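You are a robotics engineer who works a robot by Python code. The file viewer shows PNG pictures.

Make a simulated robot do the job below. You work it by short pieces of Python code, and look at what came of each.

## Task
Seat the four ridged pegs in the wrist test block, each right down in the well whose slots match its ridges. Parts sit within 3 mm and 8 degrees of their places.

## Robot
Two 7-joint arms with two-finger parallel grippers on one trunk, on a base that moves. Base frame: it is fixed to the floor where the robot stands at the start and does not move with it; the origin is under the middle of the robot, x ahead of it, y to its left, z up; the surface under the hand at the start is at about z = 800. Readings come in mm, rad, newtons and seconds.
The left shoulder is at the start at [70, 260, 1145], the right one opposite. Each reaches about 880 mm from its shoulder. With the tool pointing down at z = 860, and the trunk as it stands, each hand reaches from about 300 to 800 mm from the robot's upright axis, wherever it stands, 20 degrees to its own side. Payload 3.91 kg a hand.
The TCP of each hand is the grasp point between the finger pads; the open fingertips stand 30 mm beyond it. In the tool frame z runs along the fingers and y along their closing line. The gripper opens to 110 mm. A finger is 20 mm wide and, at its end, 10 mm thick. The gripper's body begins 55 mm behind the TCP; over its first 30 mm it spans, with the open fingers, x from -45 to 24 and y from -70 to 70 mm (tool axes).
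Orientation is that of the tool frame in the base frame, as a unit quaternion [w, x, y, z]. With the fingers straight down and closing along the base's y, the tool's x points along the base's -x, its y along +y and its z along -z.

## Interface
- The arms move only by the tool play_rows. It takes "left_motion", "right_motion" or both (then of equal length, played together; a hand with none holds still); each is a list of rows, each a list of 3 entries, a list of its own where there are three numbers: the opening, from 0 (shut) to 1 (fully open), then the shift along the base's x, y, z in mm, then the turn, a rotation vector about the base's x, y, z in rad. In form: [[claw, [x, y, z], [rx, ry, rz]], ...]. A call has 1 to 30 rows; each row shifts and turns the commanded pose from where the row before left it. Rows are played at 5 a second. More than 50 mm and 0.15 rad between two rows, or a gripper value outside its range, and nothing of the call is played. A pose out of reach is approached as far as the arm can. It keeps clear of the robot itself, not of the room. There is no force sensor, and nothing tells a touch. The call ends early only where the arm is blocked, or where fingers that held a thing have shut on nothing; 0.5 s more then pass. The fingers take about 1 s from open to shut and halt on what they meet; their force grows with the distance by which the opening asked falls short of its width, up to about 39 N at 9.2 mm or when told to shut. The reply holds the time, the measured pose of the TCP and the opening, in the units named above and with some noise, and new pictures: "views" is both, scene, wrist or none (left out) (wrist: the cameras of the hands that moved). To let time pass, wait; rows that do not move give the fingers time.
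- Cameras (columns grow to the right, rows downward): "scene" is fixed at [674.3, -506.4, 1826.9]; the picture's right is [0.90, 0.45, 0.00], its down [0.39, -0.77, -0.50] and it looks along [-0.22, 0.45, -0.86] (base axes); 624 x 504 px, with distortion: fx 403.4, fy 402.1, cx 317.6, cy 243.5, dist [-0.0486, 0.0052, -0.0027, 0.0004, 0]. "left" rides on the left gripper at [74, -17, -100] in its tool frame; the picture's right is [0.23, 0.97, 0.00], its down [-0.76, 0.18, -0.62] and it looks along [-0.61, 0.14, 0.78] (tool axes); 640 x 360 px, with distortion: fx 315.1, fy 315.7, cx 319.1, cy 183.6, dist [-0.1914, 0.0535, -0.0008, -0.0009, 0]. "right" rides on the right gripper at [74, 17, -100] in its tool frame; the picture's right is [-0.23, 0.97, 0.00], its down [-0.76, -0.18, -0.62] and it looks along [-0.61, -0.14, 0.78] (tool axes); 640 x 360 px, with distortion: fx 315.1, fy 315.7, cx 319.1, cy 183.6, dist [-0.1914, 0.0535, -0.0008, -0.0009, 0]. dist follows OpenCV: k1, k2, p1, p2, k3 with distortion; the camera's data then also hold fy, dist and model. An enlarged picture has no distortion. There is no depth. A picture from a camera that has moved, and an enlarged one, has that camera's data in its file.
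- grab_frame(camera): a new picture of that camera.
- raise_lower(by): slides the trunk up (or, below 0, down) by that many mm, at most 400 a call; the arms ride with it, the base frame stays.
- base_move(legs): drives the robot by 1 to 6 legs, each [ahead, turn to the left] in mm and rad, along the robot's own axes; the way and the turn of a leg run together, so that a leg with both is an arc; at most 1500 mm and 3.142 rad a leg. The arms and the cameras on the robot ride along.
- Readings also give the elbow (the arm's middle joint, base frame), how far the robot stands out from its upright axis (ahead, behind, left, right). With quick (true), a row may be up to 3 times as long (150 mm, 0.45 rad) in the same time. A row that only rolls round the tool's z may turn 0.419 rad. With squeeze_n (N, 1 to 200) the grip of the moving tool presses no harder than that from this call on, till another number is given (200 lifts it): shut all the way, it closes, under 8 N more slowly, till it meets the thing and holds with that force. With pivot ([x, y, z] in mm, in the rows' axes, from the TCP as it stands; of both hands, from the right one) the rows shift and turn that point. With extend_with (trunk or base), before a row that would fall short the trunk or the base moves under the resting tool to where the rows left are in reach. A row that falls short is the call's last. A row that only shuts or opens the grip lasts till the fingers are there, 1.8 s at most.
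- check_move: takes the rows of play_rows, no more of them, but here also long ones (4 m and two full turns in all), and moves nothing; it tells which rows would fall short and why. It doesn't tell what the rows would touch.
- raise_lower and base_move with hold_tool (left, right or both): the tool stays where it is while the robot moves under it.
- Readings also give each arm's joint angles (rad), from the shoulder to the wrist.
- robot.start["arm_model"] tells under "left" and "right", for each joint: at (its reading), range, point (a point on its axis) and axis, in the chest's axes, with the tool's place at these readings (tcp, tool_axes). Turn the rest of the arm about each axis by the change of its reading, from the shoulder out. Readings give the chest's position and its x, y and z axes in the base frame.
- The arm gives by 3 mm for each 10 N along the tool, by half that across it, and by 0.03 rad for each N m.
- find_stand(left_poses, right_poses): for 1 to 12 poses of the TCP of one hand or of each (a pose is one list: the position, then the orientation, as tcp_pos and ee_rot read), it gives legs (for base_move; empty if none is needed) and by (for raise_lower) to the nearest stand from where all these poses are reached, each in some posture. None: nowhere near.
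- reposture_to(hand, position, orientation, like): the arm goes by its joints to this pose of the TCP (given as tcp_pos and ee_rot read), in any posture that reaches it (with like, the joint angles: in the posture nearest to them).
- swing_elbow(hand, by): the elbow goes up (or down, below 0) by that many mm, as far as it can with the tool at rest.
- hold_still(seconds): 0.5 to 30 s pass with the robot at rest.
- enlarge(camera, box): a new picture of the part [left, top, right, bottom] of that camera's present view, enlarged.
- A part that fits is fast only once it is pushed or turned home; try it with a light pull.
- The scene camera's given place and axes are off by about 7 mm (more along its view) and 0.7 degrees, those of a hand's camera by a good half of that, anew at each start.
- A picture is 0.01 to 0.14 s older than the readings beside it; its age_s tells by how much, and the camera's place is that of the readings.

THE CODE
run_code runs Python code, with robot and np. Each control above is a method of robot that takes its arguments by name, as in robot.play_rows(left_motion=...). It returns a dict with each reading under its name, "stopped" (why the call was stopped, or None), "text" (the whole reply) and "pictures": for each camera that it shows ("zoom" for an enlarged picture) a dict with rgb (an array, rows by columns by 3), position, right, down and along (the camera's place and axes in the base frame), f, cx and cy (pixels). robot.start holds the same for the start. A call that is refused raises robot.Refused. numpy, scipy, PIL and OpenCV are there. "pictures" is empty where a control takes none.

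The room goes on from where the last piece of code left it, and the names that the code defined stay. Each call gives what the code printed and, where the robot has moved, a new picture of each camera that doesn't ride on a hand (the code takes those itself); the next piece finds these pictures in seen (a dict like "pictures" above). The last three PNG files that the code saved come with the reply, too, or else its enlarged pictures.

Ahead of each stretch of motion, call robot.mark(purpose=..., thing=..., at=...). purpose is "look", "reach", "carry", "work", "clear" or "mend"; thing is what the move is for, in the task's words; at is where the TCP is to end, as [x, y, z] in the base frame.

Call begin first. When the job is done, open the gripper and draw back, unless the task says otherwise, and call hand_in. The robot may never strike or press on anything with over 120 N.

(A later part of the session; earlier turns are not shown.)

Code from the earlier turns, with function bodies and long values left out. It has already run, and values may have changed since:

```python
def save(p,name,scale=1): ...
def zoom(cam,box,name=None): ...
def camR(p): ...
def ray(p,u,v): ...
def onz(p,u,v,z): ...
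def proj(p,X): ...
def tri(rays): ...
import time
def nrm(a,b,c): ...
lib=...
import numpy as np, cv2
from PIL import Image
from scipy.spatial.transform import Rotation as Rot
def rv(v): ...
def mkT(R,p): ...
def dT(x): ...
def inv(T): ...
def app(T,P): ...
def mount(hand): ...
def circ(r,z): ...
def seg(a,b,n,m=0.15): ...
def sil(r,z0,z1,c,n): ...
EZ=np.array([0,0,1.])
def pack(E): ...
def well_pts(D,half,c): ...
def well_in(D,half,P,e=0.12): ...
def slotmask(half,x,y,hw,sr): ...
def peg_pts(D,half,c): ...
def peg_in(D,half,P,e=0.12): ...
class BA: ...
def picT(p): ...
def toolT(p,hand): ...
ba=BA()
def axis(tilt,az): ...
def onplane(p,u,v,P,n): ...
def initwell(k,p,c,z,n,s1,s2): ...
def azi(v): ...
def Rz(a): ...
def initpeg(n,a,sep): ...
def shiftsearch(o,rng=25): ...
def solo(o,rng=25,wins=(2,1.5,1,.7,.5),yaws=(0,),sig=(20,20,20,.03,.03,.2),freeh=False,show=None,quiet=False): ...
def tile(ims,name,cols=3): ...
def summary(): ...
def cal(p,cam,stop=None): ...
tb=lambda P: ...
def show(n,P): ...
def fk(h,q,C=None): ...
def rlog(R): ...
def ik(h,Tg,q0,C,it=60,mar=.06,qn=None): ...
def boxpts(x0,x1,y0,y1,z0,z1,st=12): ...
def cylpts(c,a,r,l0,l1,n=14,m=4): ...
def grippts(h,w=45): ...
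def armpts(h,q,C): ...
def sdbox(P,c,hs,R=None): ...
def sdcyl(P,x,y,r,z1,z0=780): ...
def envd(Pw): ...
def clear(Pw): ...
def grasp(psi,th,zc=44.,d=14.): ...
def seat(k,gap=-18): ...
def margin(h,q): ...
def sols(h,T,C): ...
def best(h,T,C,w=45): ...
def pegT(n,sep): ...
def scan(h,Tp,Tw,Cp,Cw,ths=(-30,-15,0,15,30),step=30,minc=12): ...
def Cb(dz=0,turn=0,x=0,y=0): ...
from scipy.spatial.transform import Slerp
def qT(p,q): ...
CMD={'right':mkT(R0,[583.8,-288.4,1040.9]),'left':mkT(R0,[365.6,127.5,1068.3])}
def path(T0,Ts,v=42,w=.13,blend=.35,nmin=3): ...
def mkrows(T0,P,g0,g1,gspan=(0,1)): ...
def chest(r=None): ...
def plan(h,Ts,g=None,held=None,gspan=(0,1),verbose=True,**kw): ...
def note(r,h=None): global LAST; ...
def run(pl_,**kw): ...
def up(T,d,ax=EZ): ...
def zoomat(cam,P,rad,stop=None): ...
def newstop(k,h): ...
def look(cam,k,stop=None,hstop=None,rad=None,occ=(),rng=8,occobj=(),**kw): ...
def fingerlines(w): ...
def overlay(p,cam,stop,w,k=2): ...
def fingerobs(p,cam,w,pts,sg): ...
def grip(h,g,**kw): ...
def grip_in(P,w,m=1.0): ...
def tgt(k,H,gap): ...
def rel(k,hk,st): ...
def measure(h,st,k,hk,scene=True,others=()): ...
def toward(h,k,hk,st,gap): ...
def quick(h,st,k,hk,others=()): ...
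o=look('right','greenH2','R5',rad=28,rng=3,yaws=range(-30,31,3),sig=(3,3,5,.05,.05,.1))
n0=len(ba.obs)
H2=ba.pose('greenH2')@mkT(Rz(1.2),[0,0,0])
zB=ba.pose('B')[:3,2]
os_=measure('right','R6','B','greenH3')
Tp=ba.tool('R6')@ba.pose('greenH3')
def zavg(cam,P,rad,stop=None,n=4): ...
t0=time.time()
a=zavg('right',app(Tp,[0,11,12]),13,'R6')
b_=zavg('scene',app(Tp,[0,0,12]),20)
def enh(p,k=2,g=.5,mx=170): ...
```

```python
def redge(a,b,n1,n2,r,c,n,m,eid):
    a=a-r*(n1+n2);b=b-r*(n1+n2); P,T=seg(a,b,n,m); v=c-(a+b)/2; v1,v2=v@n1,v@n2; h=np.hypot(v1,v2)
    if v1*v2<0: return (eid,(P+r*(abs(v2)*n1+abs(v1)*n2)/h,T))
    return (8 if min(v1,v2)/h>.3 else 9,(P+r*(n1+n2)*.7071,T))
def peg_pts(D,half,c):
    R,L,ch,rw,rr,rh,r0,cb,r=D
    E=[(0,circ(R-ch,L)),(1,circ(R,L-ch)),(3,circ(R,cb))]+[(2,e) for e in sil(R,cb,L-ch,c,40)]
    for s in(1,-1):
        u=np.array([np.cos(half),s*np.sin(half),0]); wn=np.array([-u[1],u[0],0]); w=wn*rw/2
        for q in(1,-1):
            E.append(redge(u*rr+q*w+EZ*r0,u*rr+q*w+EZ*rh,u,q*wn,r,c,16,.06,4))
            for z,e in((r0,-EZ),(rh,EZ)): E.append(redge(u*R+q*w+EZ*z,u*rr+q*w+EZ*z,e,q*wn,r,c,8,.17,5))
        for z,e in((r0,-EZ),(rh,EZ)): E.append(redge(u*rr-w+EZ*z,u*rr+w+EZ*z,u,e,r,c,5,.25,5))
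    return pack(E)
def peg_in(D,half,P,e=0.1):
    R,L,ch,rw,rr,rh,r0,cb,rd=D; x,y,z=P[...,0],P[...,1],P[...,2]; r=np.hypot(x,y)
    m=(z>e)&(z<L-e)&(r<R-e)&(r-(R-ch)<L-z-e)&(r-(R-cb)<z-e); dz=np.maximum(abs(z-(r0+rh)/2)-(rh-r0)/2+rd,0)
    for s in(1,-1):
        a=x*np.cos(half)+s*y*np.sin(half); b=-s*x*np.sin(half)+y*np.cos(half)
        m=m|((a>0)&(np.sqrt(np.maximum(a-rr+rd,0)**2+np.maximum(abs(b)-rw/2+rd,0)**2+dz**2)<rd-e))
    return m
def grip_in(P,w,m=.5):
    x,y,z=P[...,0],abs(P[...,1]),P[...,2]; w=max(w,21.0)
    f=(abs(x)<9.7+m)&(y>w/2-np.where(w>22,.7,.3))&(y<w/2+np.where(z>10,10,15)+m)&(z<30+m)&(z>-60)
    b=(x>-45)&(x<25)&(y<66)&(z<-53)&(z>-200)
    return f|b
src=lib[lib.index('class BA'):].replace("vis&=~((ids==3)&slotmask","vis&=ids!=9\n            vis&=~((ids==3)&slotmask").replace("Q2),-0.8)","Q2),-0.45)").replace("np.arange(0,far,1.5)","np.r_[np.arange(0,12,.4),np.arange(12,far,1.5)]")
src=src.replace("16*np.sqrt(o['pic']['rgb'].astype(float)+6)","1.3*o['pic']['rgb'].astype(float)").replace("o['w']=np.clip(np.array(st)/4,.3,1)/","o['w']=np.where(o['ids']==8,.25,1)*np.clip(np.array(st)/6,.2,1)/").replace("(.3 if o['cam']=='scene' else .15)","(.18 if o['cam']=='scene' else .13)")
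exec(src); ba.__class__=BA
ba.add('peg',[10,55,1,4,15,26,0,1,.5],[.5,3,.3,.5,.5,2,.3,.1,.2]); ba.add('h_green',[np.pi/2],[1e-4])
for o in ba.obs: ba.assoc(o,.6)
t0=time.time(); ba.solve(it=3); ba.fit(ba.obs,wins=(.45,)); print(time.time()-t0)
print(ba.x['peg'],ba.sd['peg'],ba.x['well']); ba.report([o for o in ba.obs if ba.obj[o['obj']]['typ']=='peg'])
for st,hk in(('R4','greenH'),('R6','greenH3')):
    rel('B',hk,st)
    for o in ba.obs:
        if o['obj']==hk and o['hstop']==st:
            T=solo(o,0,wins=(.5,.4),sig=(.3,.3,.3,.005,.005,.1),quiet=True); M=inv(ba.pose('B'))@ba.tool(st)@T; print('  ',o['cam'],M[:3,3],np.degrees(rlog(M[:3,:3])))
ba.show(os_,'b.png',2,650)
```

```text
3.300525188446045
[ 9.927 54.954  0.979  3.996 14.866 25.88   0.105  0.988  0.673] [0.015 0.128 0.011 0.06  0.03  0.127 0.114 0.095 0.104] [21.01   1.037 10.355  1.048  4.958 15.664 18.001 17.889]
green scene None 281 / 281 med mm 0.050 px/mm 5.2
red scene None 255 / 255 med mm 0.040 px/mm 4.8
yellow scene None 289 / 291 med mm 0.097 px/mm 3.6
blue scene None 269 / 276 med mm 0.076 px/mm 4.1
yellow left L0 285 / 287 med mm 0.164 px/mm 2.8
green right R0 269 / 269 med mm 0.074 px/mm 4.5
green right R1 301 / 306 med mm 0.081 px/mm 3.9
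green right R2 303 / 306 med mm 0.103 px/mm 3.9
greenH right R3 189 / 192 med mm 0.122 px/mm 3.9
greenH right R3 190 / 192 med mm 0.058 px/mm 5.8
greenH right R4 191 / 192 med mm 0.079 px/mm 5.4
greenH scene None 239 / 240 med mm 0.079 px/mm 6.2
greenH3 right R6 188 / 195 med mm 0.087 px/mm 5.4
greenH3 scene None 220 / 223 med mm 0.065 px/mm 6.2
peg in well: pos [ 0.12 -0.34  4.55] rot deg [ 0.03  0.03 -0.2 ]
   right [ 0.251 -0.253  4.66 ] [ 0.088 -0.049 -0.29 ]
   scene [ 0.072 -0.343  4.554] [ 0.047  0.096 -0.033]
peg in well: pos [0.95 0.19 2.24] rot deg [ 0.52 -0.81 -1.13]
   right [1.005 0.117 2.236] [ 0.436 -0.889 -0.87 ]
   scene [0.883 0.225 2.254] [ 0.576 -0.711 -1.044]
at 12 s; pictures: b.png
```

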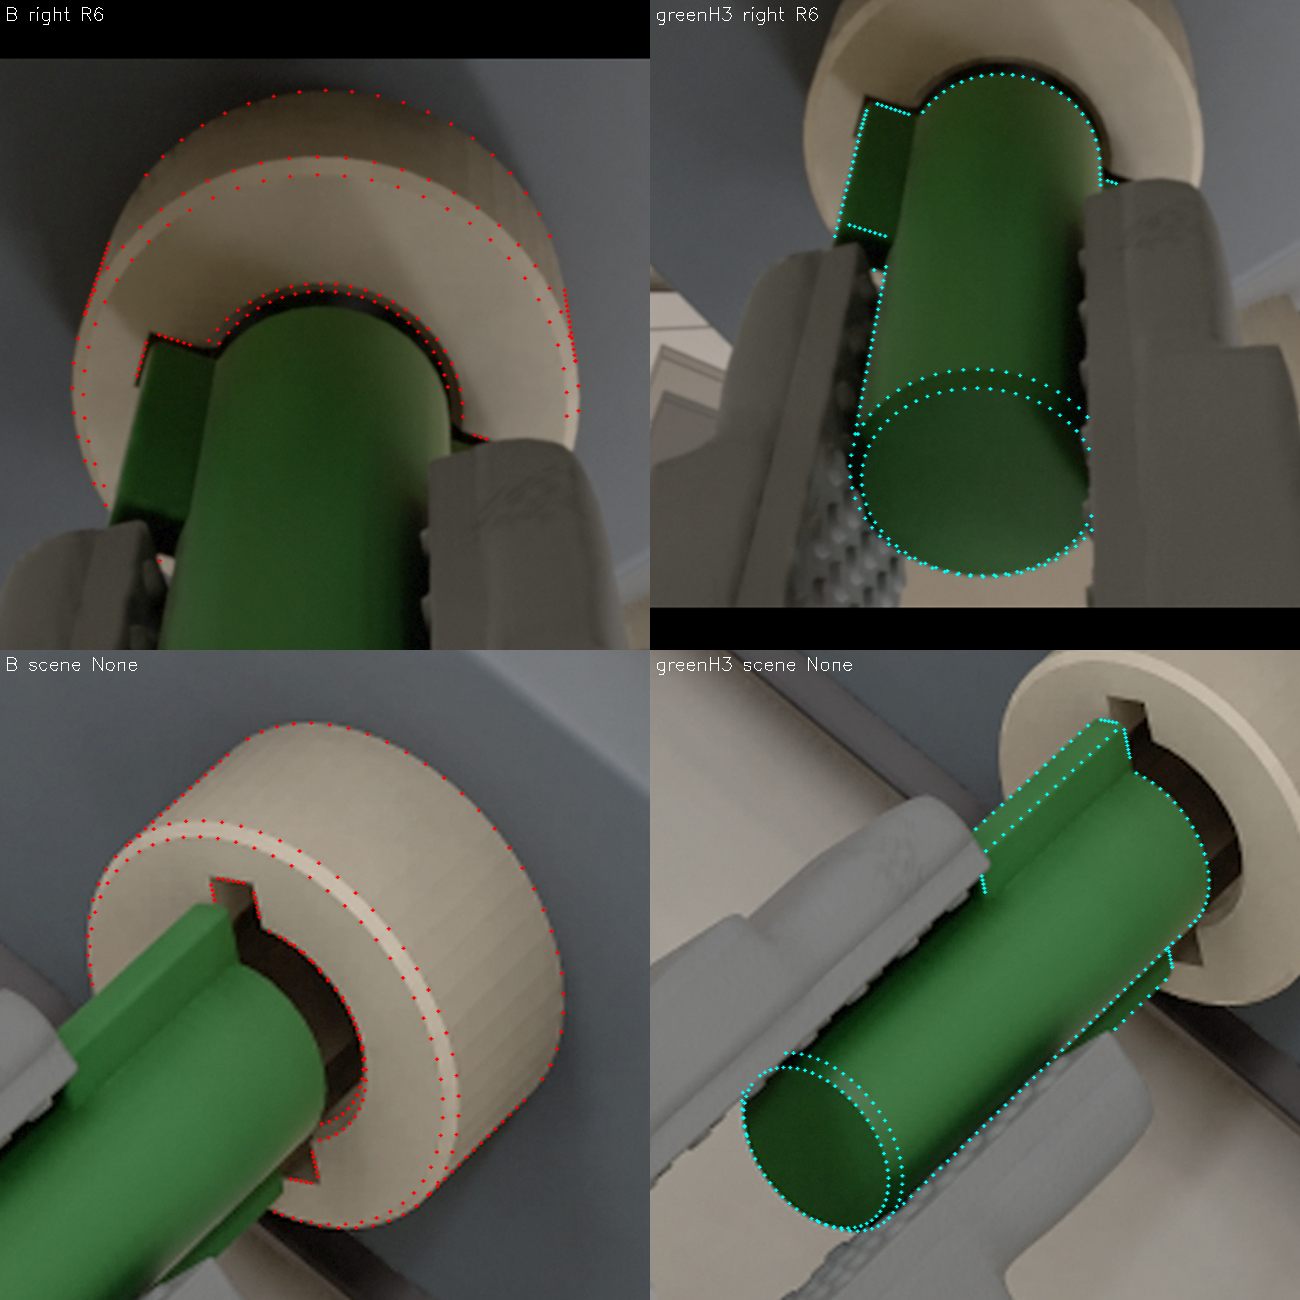

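```python
robot.mark(purpose='work',thing='green ridged peg into its well',at=toward('right','B','greenH3','R6',-18)[:3,3].tolist())
r=run(plan('right',[toward('right','B','greenH3','R6',.7)],v=2,w=.03,verbose=False))
os_=measure('right','R7','B','greenH3')
```

```text
right t 13.1 stopped None tcp [ 489.1 -422.2  887.6] err [-0.117 -0.312 -1.657] [0.03  0.036 0.312] w 18.5 q [1.63, 1.297, -1.977, 1.583, -0.637, 0.829, 1.115] elbow [199.3, -615.0, 1141.7] chest [-0.4, -0.8, 1145.2]
    cam [-0.027 -1.599  0.983] [0.067 0.036 0.262]
    read [-0.117 -0.312 -1.657] [0.03  0.036 0.312]
    fk [-1.14  -0.468 -1.005] [ 0.058 -0.021  0.268]
hand cam only [0.33 0.43 0.97] [-0.3  -0.31  0.31]
B right R7 165 / 175 med mm 0.028 px/mm 7.0
greenH3 right R7 180 / 193 med mm 0.065 px/mm 5.4
B scene None 216 / 217 med mm 0.032 px/mm 6.2
greenH3 scene None 223 / 228 med mm 0.069 px/mm 6.2
greenH3 p [ 1.74 -0.01 56.66] z [-0.0006, -0.0029, -1.0] tilt 179.83 az -102.10 x [0.837, 0.548, -0.002] xaz 33.20 sep 180.0 sd [0.32 0.17 0.55 0.07 0.08 0.18]
B p [ 496.93 -376.8   855.05] z [-0.1532, -0.805, 0.5731] tilt 55.03 az -100.77 x [-0.866, -0.17, -0.47] xaz -168.89 sep 180.1 sd [0.39 0.36 0.53 0.06 0.07 0.11]
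peg in well: pos [0.21 0.48 0.86] rot deg [-0.21 -0.02  0.26]
tool-cmd [-0.299 -0.797 -0.435] [ 0.096 -0.126  0.232]
at 13 s; pictures: scene, b.png, a.png
```

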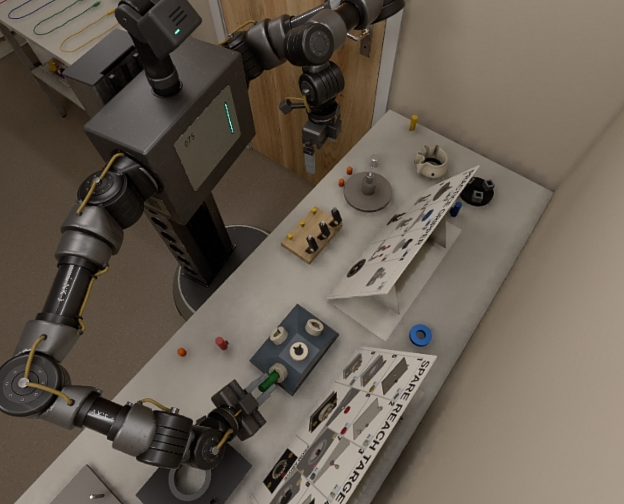

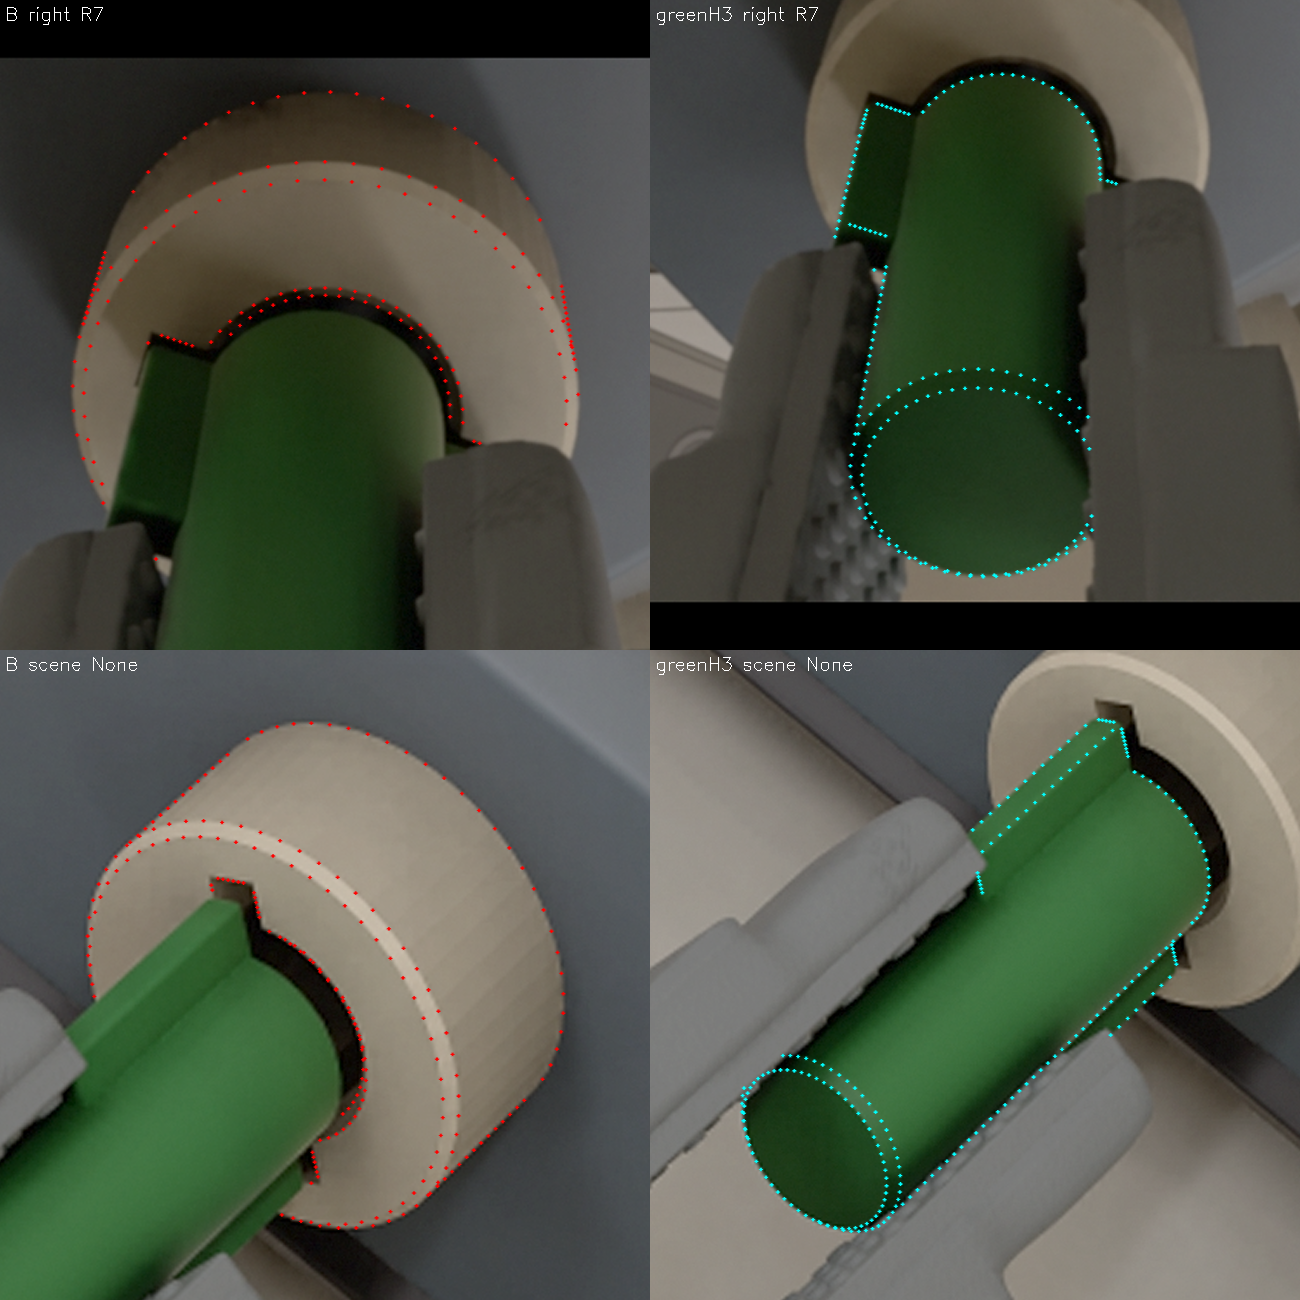

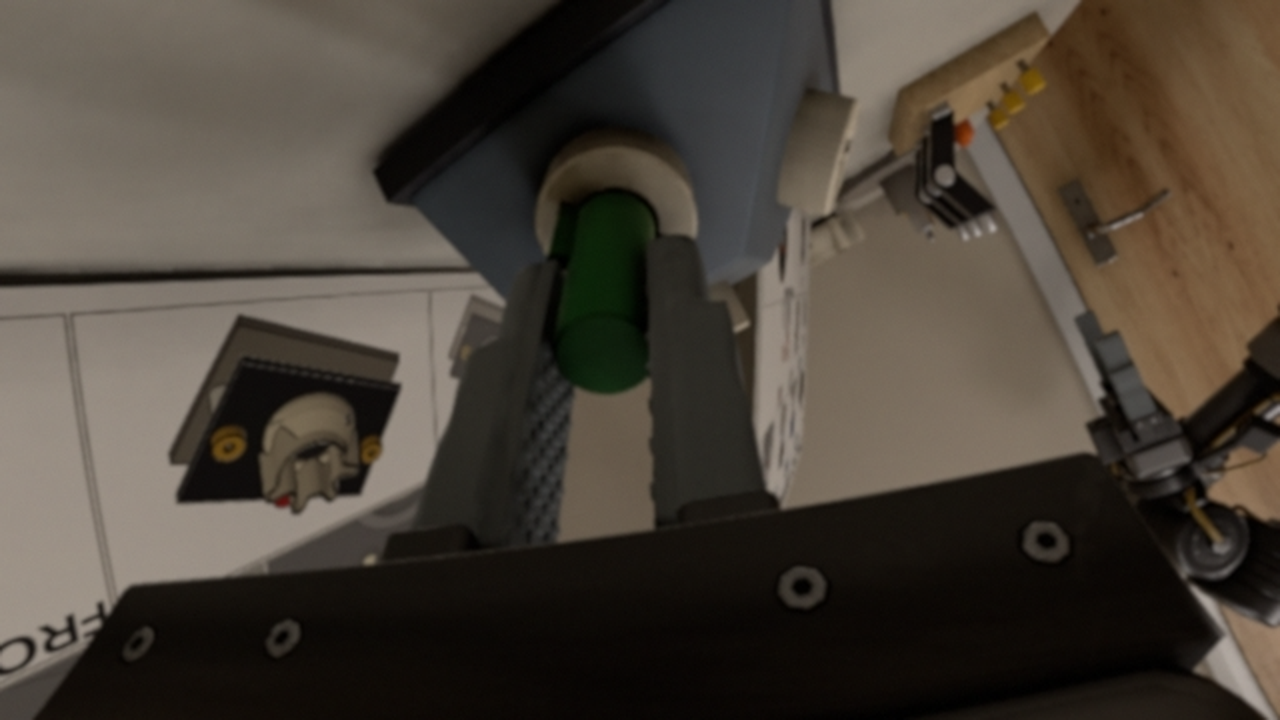

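```python
def nudge(h,k,*ds,v=1.5,rz=0.,nmin=3):
    R=ba.pose(k)[:3,:3]; Ts=[]; P=ba.pose(k)[:3,3]; Q=rv(R[:,2]*np.radians(rz)); T0=mkT(Q,P-Q@P)@CMD[h]
    for d in ds: Ts.append(up(T0,1,R@np.array(d,float)))
    return run(plan(h,Ts,v=v,w=.03,verbose=False,nmin=nmin))
def quick(h,st,k,hk,others=(),yaws=(-6,-3,0,3,6)):
    """where the held peg is in the well; nothing is kept"""
    n=len(ba.obs); p=newstop(st,h); oo=[(x,None) for x in others]; ba.sig['st_'+st][:]=[2,2,2,.005,.005,.005]
    ba.newobj('tmp','peg',ba.pose(hk),hk=ba.obj[hk]['hk'][2:],held=True,sig=(2,.5,3,.02,.02,.1)); ex=ba.extra; ba.extra=[]
    o1=look(h,k,st,rad=25,rng=4,occobj=[('tmp',st)]+oo,quiet=True,sig=(1.5,1.5,3,.005,.005,.01)); ba.solve([o1],['st_'+st])
    o2=look(h,'tmp',st,rad=28,rng=3,occobj=[(k,st)]+oo,quiet=True,sig=(1,1,3,.02,.02,.05),yaws=yaws); ba.solve([o1,o2],['st_'+st,'o_tmp'])
    o3=look('scene','tmp',hstop=st,occ=[st],rng=1.5,occobj=[(k,st)]+oo,quiet=True,sig=(1,1,2,.01,.01,.03),wins=(1,.7,.5))
    os=[o1,o2,o3]; ba.solve(os,['st_'+st,'o_tmp']); ba.fit(os,['st_'+st,'o_tmp'],wins=(.5,))
    M=rel(k,'tmp',st); S=inv(ba.pose(hk))@ba.pose('tmp'); print('slip',S[:3,3].round(2),np.degrees(rlog(S[:3,:3])).round(2)); ba.report(os)
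    T=ba.tool(st); print('tool-cmd in well axes',(T[:3,3]-CMD[h][:3,3])@ba.pose(k)[:3,:3])
    ba.show(os,'b.png',3,600); del ba.obs[n:]; ba.extra=ex; return M
r=nudge('right','B',(-.3,-.6,-.5),(-.35,-.65,-2.8),v=1)
M=quick('right','R8','B','greenH3')
```

```text
right t 14.5 stopped None tcp [ 489.3 -420.5  888.5] err [-0.339 -1.295  0.247] [0.03  0.036 0.312] w 18.5 q [1.627, 1.297, -1.974, 1.588, -0.634, 0.822, 1.121] elbow [201.1, -617.5, 1143.2] chest [-0.4, -0.8, 1145.2]
    cam [-0.677 -1.943  0.879] [-0.09   0.048  0.223]
    read [-0.339 -1.295  0.247] [0.03  0.036 0.312]
    fk [-1.368 -1.727 -0.475] [-0.021  0.031  0.123]
peg in well: pos [-0.41 -0.44 -1.13] rot deg [-0.08 -0.07  0.41]
slip [-0.07  0.02 -0.03] [0.03 0.01 0.16]
B right R8 168 / 176 med mm 0.027 px/mm 7.0
tmp right R8 179 / 191 med mm 0.075 px/mm 5.4
tmp scene None 204 / 208 med mm 0.066 px/mm 6.2
tool-cmd in well axes [0.334 0.209 1.276]
at 15 s; pictures: scene, b.png
```

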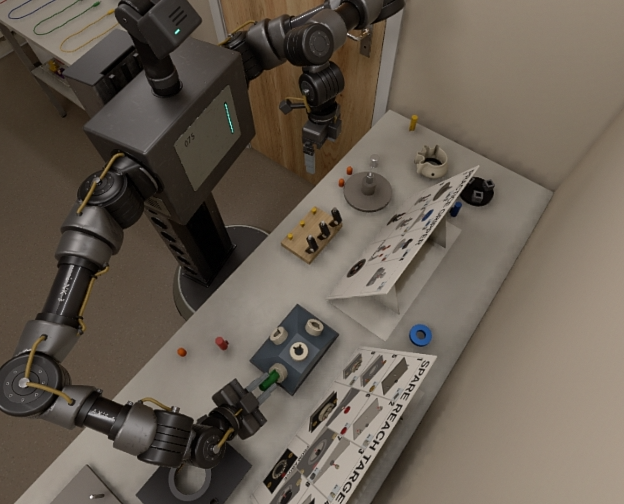

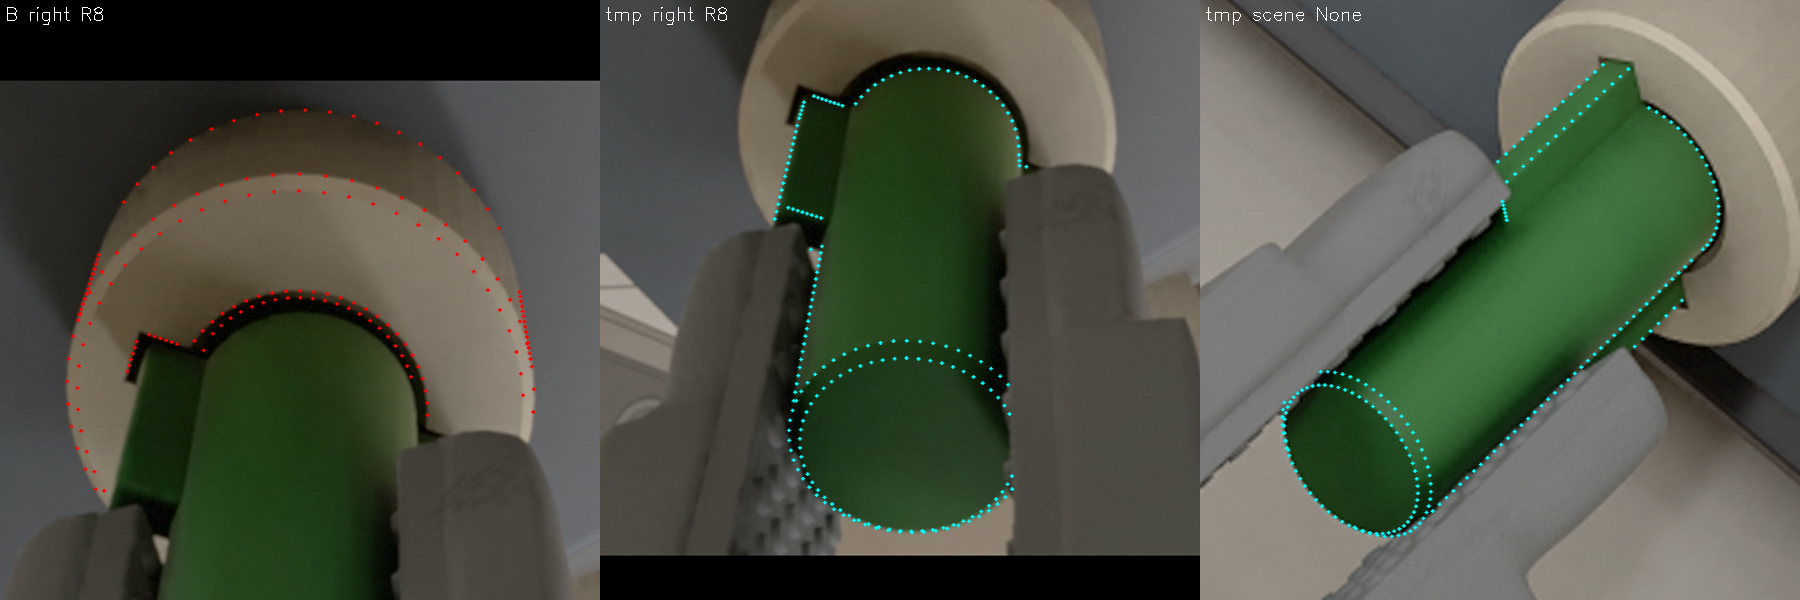

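```python
r=nudge('right','B',(.25,.3,-3),(.25,.3,-18.0),v=3)
M=quick('right','R9','B','greenH3')
```

```text
right t 16.7 stopped None tcp [ 492.5 -406.5  878.2] err [ 0.177 -1.573  0.582] [ 0.072 -0.151  0.108] w 18.5 q [1.585, 1.281, -1.96, 1.611, -0.588, 0.785, 1.148] elbow [205.3, -616.2, 1136.0] chest [-0.4, -1.1, 1145.3]
    cam [-0.183 -3.411  1.288] [ 0.004 -0.036  0.133]
    read [ 0.177 -1.573  0.582] [ 0.072 -0.151  0.108]
    fk [-2.33  -1.868 -0.216] [-0.006  0.011  0.192]
peg in well: pos [  0.19   0.04 -18.26] rot deg [ 0.3  -0.06  0.52]
slip [0.13 0.33 0.11] [ 0.38 -0.06  0.15]
B right R9 124 / 124 med mm 0.020 px/mm 7.1
tmp right R9 121 / 143 med mm 0.075 px/mm 5.4
tmp scene None 142 / 145 med mm 0.054 px/mm 6.1
tool-cmd in well axes [0.564 0.049 2.011]
at 17 s; pictures: scene, b.png
```

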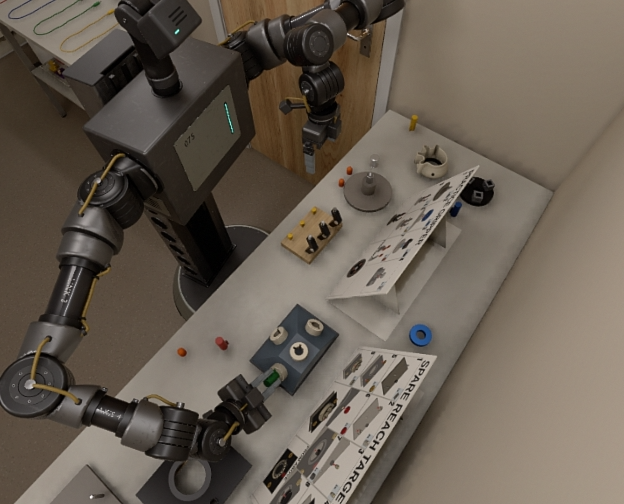

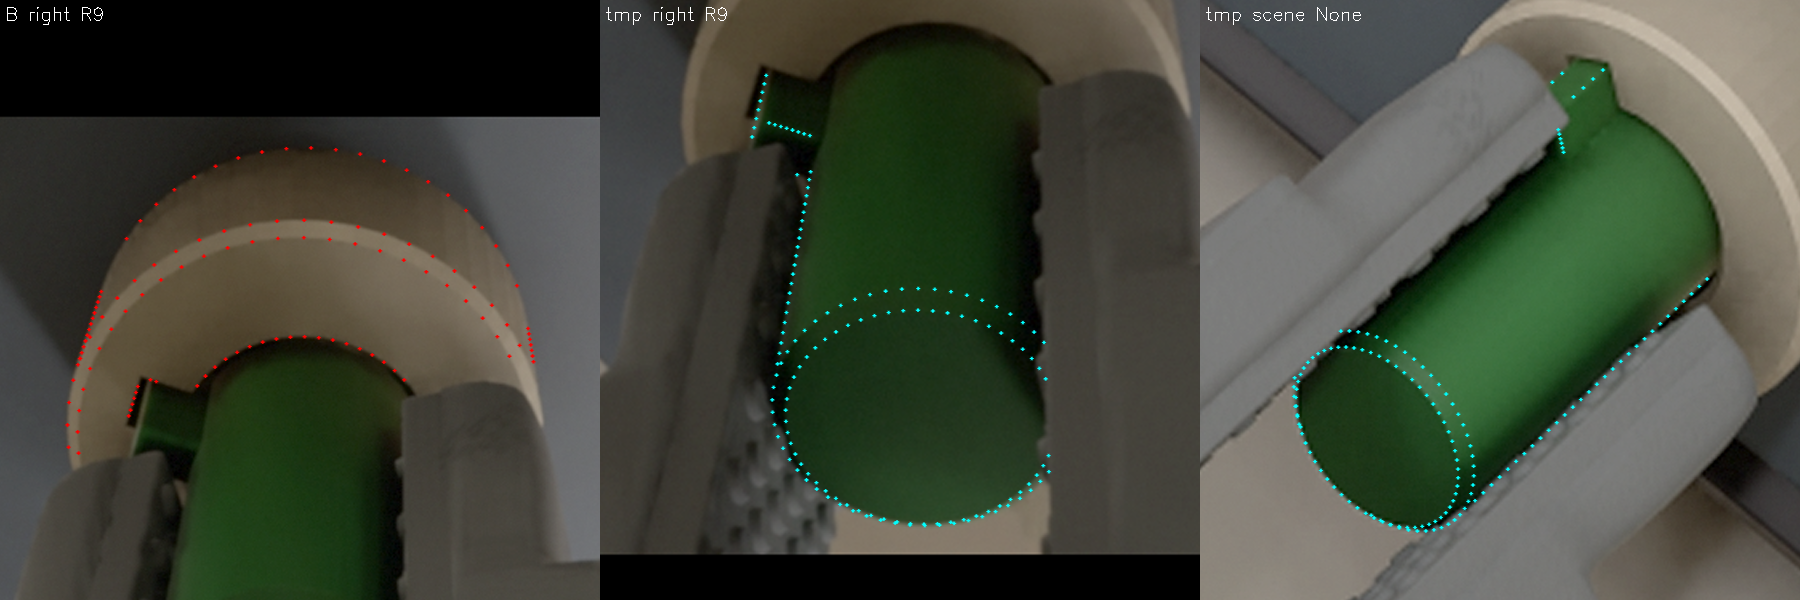

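```python
r=nudge('right','B',(0,0,-3.5),v=2)
M=quick('right','R10','B','greenH3')
```

```text
right t 17.6 stopped None tcp [ 492.3 -406.5  878.2] err [-0.559 -4.39   2.588] [ 0.072 -0.151  0.108] w 18.5 q [1.583, 1.279, -1.957, 1.609, -0.586, 0.785, 1.148] elbow [206.6, -616.1, 1136.6] chest [-0.4, -1.2, 1145.8]
    cam [-0.905 -6.23   3.217] [ 0.049 -0.072  0.128]
    read [-0.559 -4.39   2.588] [ 0.072 -0.151  0.108]
    fk [-1.554 -4.43   2.886] [ 0.066 -0.206  0.17 ]
peg in well: pos [  0.33  -0.18 -18.26] rot deg [ 0.21 -0.01  0.32]
slip [0.13 0.27 0.1 ] [ 0.3  -0.05  0.07]
B right R10 121 / 121 med mm 0.022 px/mm 7.0
tmp right R10 120 / 142 med mm 0.086 px/mm 5.4
tmp scene None 141 / 145 med mm 0.056 px/mm 6.1
tool-cmd in well axes [ 0.743 -0.087  5.519]
at 18 s; pictures: scene, b.png
```

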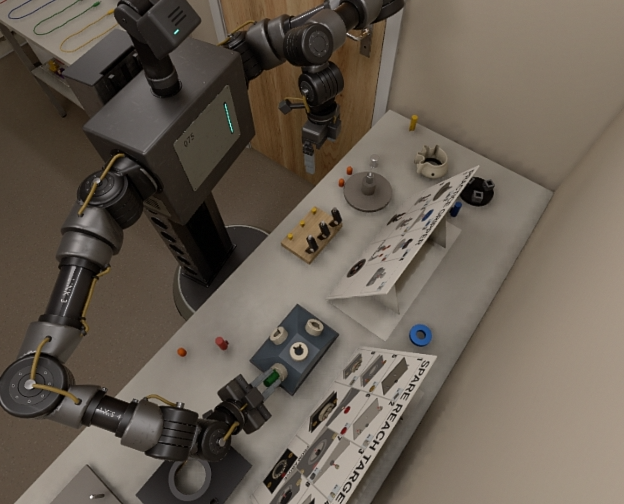

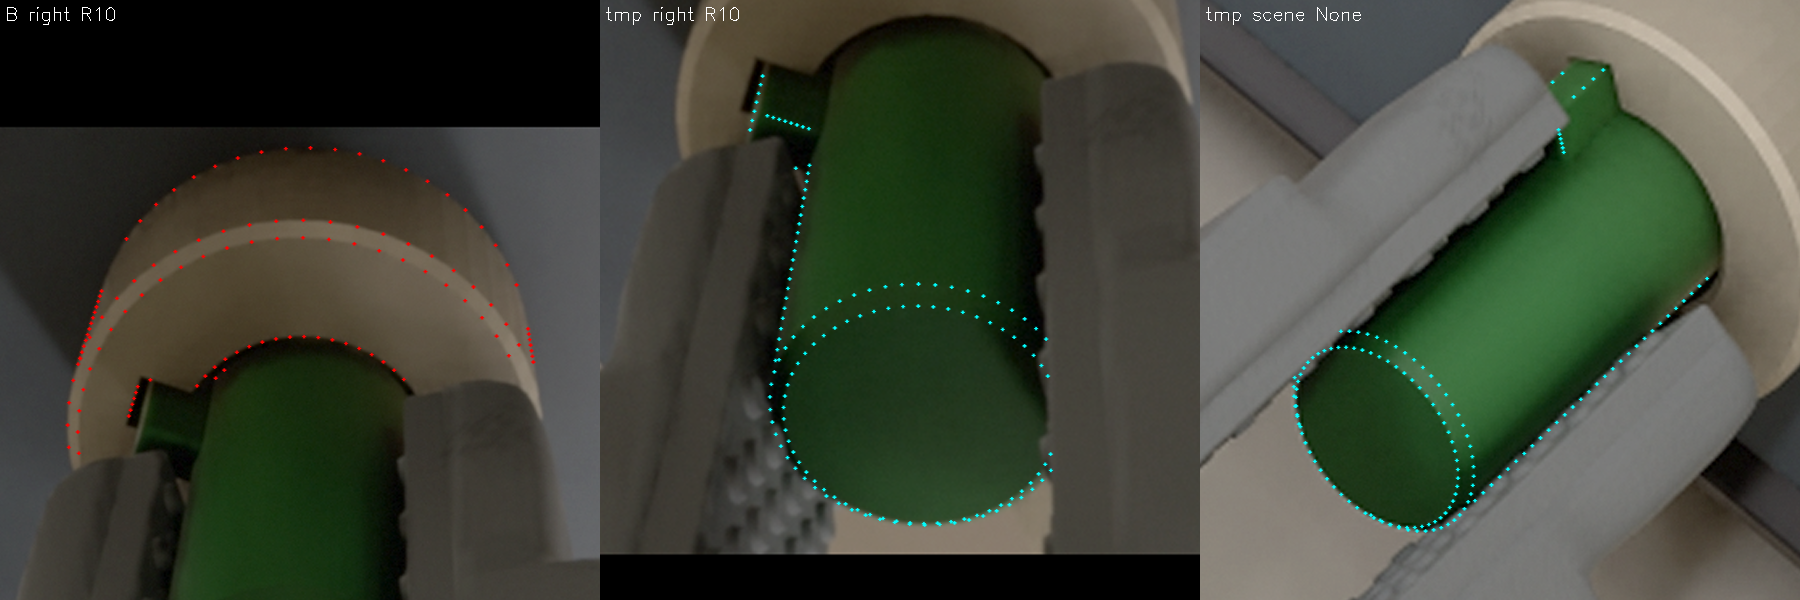

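```python
r=nudge('right','B',(0,0,7.8),v=3)
M=quick('right','R11','B','greenH3')
```

```text
right t 19.0 stopped None tcp [ 491.2 -409.2  879.8] err [-0.464 -0.811 -0.283] [-0.108  0.076  0.319] w 18.5 q [1.588, 1.281, -1.957, 1.602, -0.6, 0.794, 1.141] elbow [206.6, -616.1, 1136.6] chest [-0.8, -0.1, 1146.5]
    cam [-0.084 -0.41   1.033] [-0.088  0.066  0.266]
    read [-0.464 -0.811 -0.283] [-0.108  0.076  0.319]
    fk [-1.338  0.038  0.194] [-0.024  0.074  0.264]
peg in well: pos [ -0.52  -0.04 -15.98] rot deg [ 0.09 -0.1   0.6 ]
slip [-0.09  0.11 -0.04] [0.14 0.06 0.29]
B right R11 157 / 158 med mm 0.030 px/mm 7.1
tmp right R11 121 / 141 med mm 0.082 px/mm 5.4
tmp scene None 145 / 149 med mm 0.048 px/mm 6.1
tool-cmd in well axes [-0.079  0.17   0.138]
at 19 s; pictures: scene, b.png
```

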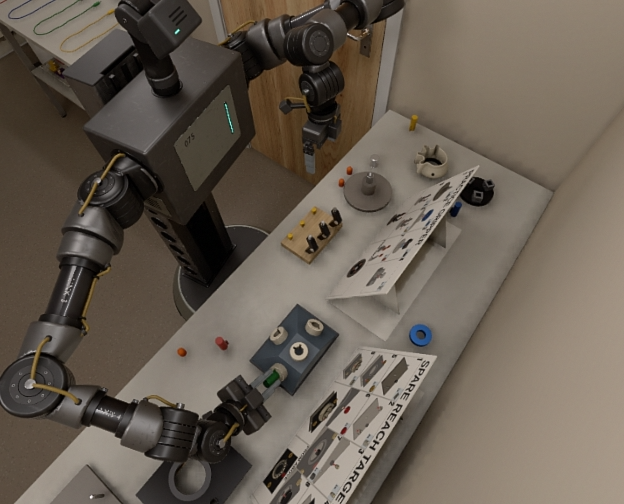

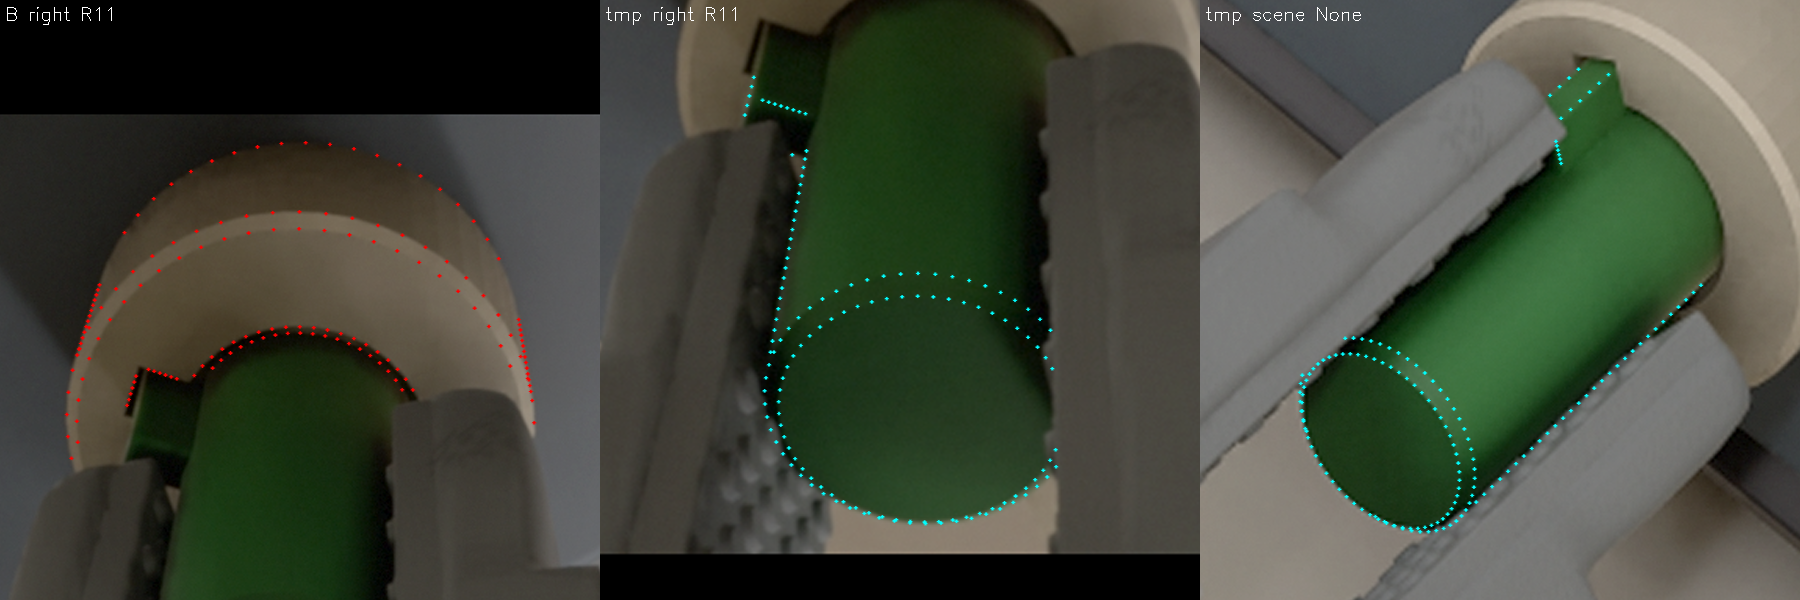

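```python
r=nudge('right','B',(.3,0,-4.2),v=3)
robot.mark(purpose='clear',thing='green ridged peg',at=up(CMD['right'],55,zB)[:3,3].tolist())
grip('right',.42)
r=run(plan('right',[up(CMD['right'],55,zB)],v=25,verbose=False))
p=newstop('R12','right')
ba.newobj('greenS','peg',seat('B'),hk='green',sig=(2,2,4,.05,.05,.05))
def seated(k,n,views):
    os=[look(c,n,st if c!='scene' else None,occ=[st],rng=2,occobj=[(k,None)],quiet=True,sig=(2,2,3,.03,.03,.03),wins=(1.5,1,.7,.5)) for c,st in views]
    ow=[look(c,k,st,rng=3,occobj=[(n,None)],quiet=True,sig=(1.5,1.5,3,.005,.005,.01)) for c,st in views if c!='scene']
    ba.solve(it=3); M=inv(ba.pose(k))@ba.pose(n); print(n,'in',k,M[:3,3],np.degrees(rlog(M[:3,:3]))); ba.report(os+ow); ba.show(os,'b.png',3,600)
seated('B','greenS',[('right','R12'),('scene','R12')])
```

```text
right t 20.0 stopped None tcp [ 491.5 -405.8  879.8] err [-0.547 -0.741  2.266] [-0.011 -0.102  0.237] w 18.5 q [1.581, 1.279, -1.953, 1.607, -0.59, 0.785, 1.147] elbow [205.2, -615.9, 1136.3] chest [-1.0, -0.4, 1146.6]
right t 20.8 stopped None tcp [ 491.5 -405.9  877.2] err [-0.547 -0.841 -0.334] [ 0.079 -0.225  0.246] w 46.8 q [1.576, 1.279, -1.951, 1.611, -0.586, 0.784, 1.147] elbow [205.2, -615.9, 1136.3] chest [-0.7, -0.1, 1146.5]
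right t 22.2 stopped None tcp [ 482.7 -449.6  909.2] err [-0.909 -0.263  0.15 ] [ 0.121 -0.24   0.067] w 46.8 q [1.682, 1.328, -1.962, 1.534, -0.761, 0.89, 1.035] elbow [189.7, -620.1, 1146.4] chest [-0.8, -0.1, 1146.5]
    cam [-1.392 -1.419  2.016] [-0.008 -0.199  0.207]
    read [-0.909 -0.263  0.15 ] [ 0.121 -0.24   0.067]
    fk [-1.968  0.36  -0.089] [ 0.035 -0.152  0.142]
greenS in B [  0.066  -0.265 -16.877] [-4.289  1.905  0.981]
greenS right R12 205 / 235 med mm 0.178 px/mm 3.9
greenS scene None 194 / 221 med mm 0.102 px/mm 6.2
B right R12 171 / 176 med mm 0.037 px/mm 5.1
at 22 s; pictures: scene, b.png
```

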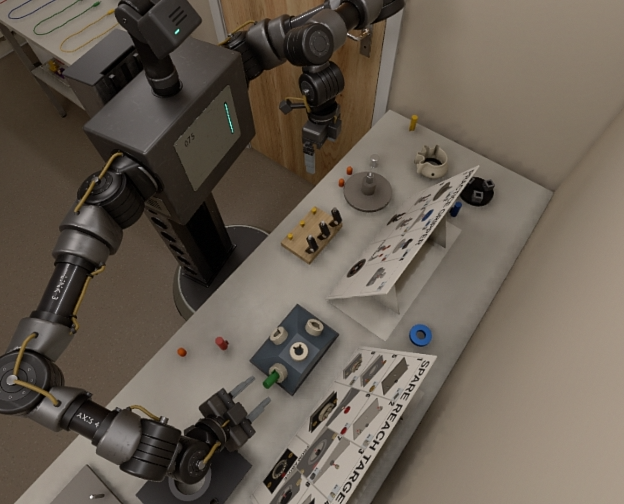

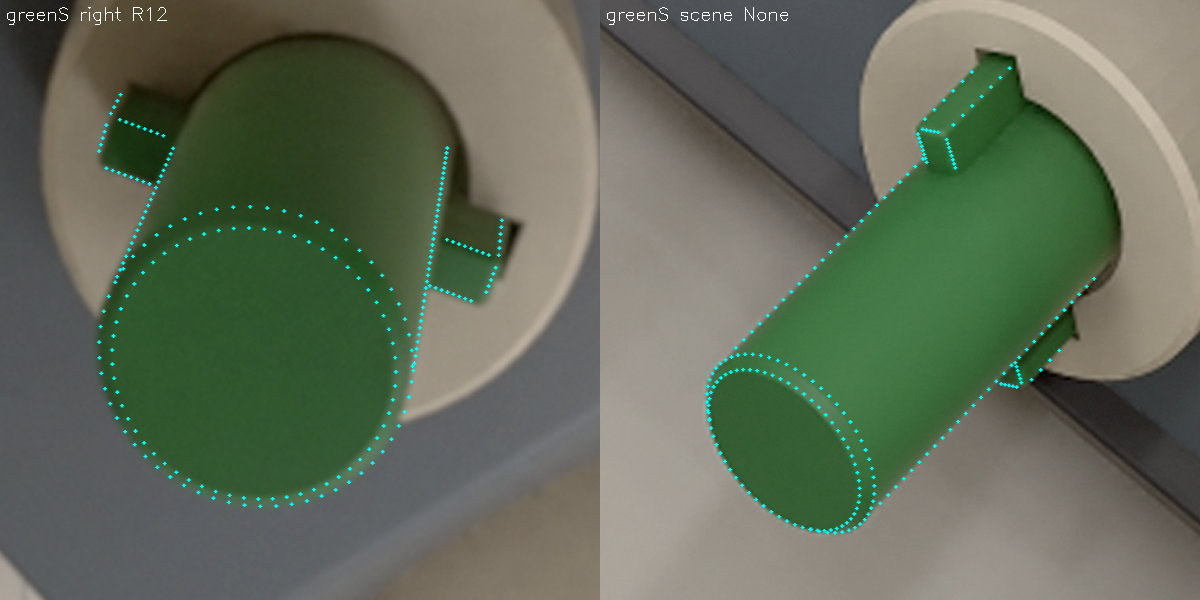

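```python
def refit(k,n):
    os=[o for o in ba.obs if o['obj']==n]; ba.fit(os,['o_'+n],wins=(1.5,1.2,1,.8,.6,.5,.5)); M=inv(ba.pose(k))@ba.pose(n); print(n,'in',k,M[:3,3],np.degrees(rlog(M[:3,:3]))); ba.report(os); ba.show(os,'b.png',3,600)
for rx in (0,-2.5,-4):
    ba.newobj('greenS','peg',seat('B',-17.5)@mkT(rv(np.radians([rx,-rx*.6,0])),[0,0,0]),hk='green',sig=(2,2,4,.05,.05,.05)); refit('B','greenS')
```

```text
greenS in B [ -0.585  -1.071 -17.959] [-4.942  2.231  0.966]
greenS right R12 208 / 228 med mm 0.198 px/mm 3.9
greenS scene None 141 / 206 med mm 0.136 px/mm 6.1
greenS in B [ -0.307  -0.757 -16.768] [-5.017  2.474  0.991]
greenS right R12 209 / 216 med mm 0.079 px/mm 3.9
greenS scene None 202 / 209 med mm 0.051 px/mm 6.2
greenS in B [ -0.308  -0.759 -16.768] [-5.019  2.476  0.992]
greenS right R12 209 / 216 med mm 0.080 px/mm 3.9
greenS scene None 202 / 209 med mm 0.051 px/mm 6.2
at 22 s; pictures: b.png
```

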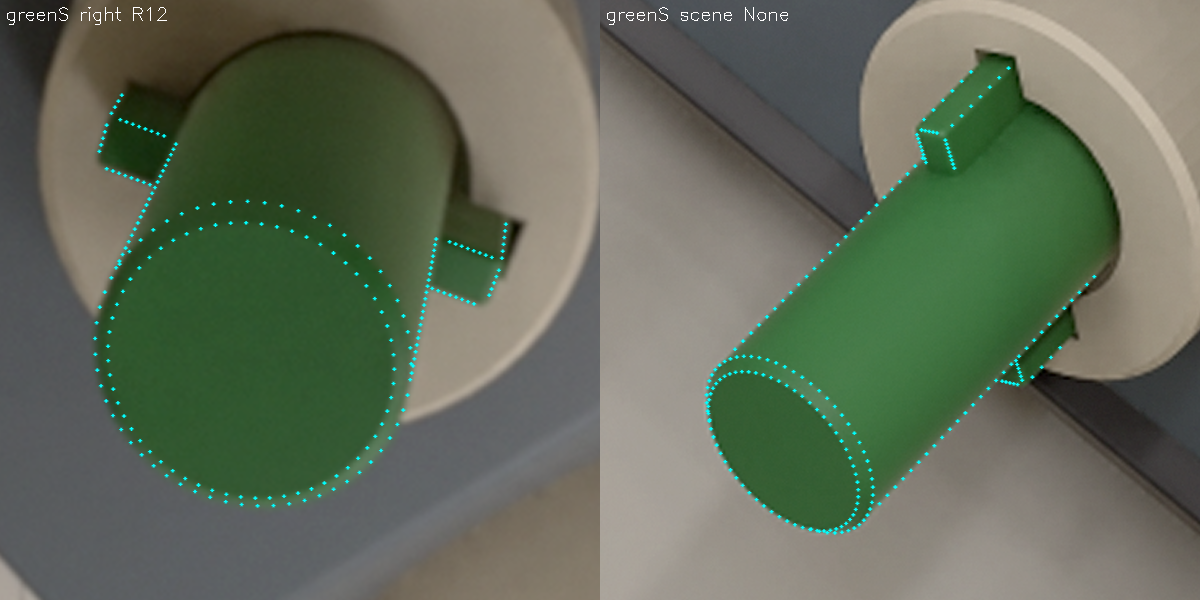

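```python
for o in ba.obs:
    if o['obj']=='greenS': o['on']=False
ba.solve(it=2)
Pr=ba.pose('red')[:3,3]; Th=mkT(np.eye(3),Pr+[0,0,70])@grasp(200,0)
robot.mark(purpose='reach',thing='red ridged peg',at=(Pr+[0,0,58]).tolist())
r=robot.raise_lower(by=150,hold_tool='right'); CMD['left']=up(CMD['left'],150); note(r); print(r['text'])
p_=plan('right',[mkT(Slerp([0,1],Rot.from_matrix([CMD['right'][:3,:3],Th[:3,:3]]))(.5).as_matrix(),[405,-440,930]),Th],g=.45)
```

```text
left t 25.1 stopped None tcp [ 366.1  128.4 1218.1] err [ 0.5  0.9 -0.2] [0.    0.    0.115] w 109.8 q [2.093, 0.379, -1.452, 2.297, -1.459, 0.565, -2.731] elbow [383.6, 371.2, 1481.3] chest [0.4, -0.8, 1294.4]
right t 25.1 stopped None tcp [ 483.2 -449.7  909. ] err [-0.409 -0.363 -0.05 ] [ 0.168 -0.176  0.279] w 46.8 q [1.293, 1.166, -2.023, 1.302, -0.33, 0.927, 1.033] elbow [231.8, -597.2, 1234.3] chest [0.4, -0.8, 1294.4]
t: 25.1
left_tcp_pos: [366.1, 128.4, 1218.1]
left_ee_rot: [0.0, -0.001, 1.0, 0.0]
left_grip_width: 109.8
left_joint angles: [2.093, 0.379, -1.452, 2.297, -1.459, 0.565, -2.731]
left_elbow: [383.6, 371.2, 1481.3]
right_tcp_pos: [483.2, -449.7, 909.0]
right_ee_rot: [0.296, -0.428, 0.776, 0.357]
right_grip_width: 46.8
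right_joint angles: [1.293, 1.166, -2.023, 1.302, -0.33, 0.927, 1.033]
right_elbow: [231.8, -597.2, 1234.3]
trunk travel left (down, up): [-805.0, 135.0]
robot x, y, heading: [-0.0, 2.3, -0.001]
stands out: [535.0, 284.0, 440.0, 667.0]
chest position: [0.4, -0.8, 1294.4]
chest axes: [[1.0, 0.0, -0.0003], [0.0, 1.0, 0.0002], [0.0003, -0.0002, 1.0]]
12 rows; clear: 70box 82box 92table 97table 103table 107table 110table 113table 115table 117blockb 119blockb 120blockb q [ 1.589  1.059 -2.09   2.336 -1.187 -0.334  2.431]
every row is in reach
at 25 s; pictures: scene
```

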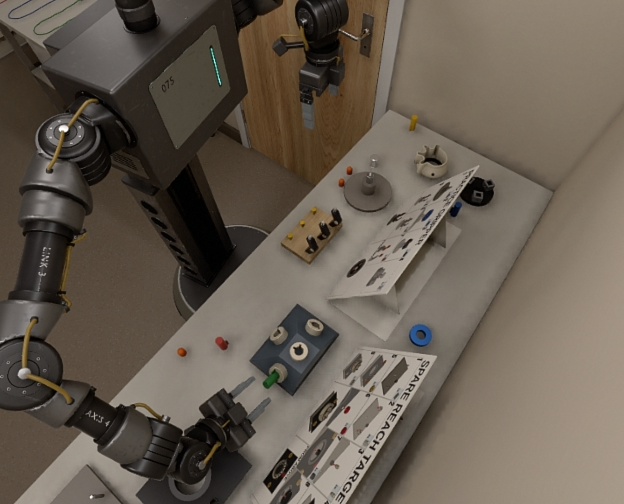

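```python
envd0=envd; SEATED={'B':1}; STAND={'red':1,'yellow':1,'blue':1}
def sdcylT(Pw,T,r,z0,z1): return sdcyl(app(inv(T),Pw),0,0,r,z1,z0)
def envd(Pw):
    d=envd0(Pw)
    for k in 'ABCD':
        d['well'+k]=sdcylT(Pw,ba.pose(k),21,-18,0)
        if k in SEATED: d['peg'+k]=sdcylT(Pw,ba.pose(k),14,0,39)
    return d
def tips(w): return np.vstack([boxpts(-10,10,w/2,w/2+10,5,30,5),boxpts(-10,10,-w/2-10,-w/2,5,30,5)])
def tipcheck(pl_):
    h,rows,_,_=pl_; T=CMD[h].copy(); out=[]
    for g,d,w in rows:
        T=mkT(rv(w)@T[:3,:3],T[:3,3]+d); out.append('%.0f%s'%clear(app(T,tips(max(20,g*110)))))
    print('tips',' '.join(out))
tipcheck(p_)
p=newstop('L1','left'); save(p,'a.png',2)
print(proj(cal(p,'left','L1'),np.array([ba.pose(n)[:3,3] for n in ('red','blue','yellow','A','C','D')])))
```

```text
tips 24pegB 27pegB 31pegB 37pegB 47pegB 57pegB 67pegB 80pegB 92table 94table 95table 95table
    cam [ 1.13  -0.781  1.046] [ 0.025  0.048 -0.042]
    read [ 0.5  0.9 -0.2] [0.    0.    0.115]
    fk [ 0.546 -0.911 -0.198] [-0.028 -0.049  0.06 ]
[[ -42.252 -107.471]
 [ 350.352  202.717]
 [ 512.735  141.435]
 [  26.428   78.132]
 [  41.083   25.378]
 [  88.076   79.298]]
at 25 s; pictures: a.png
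```

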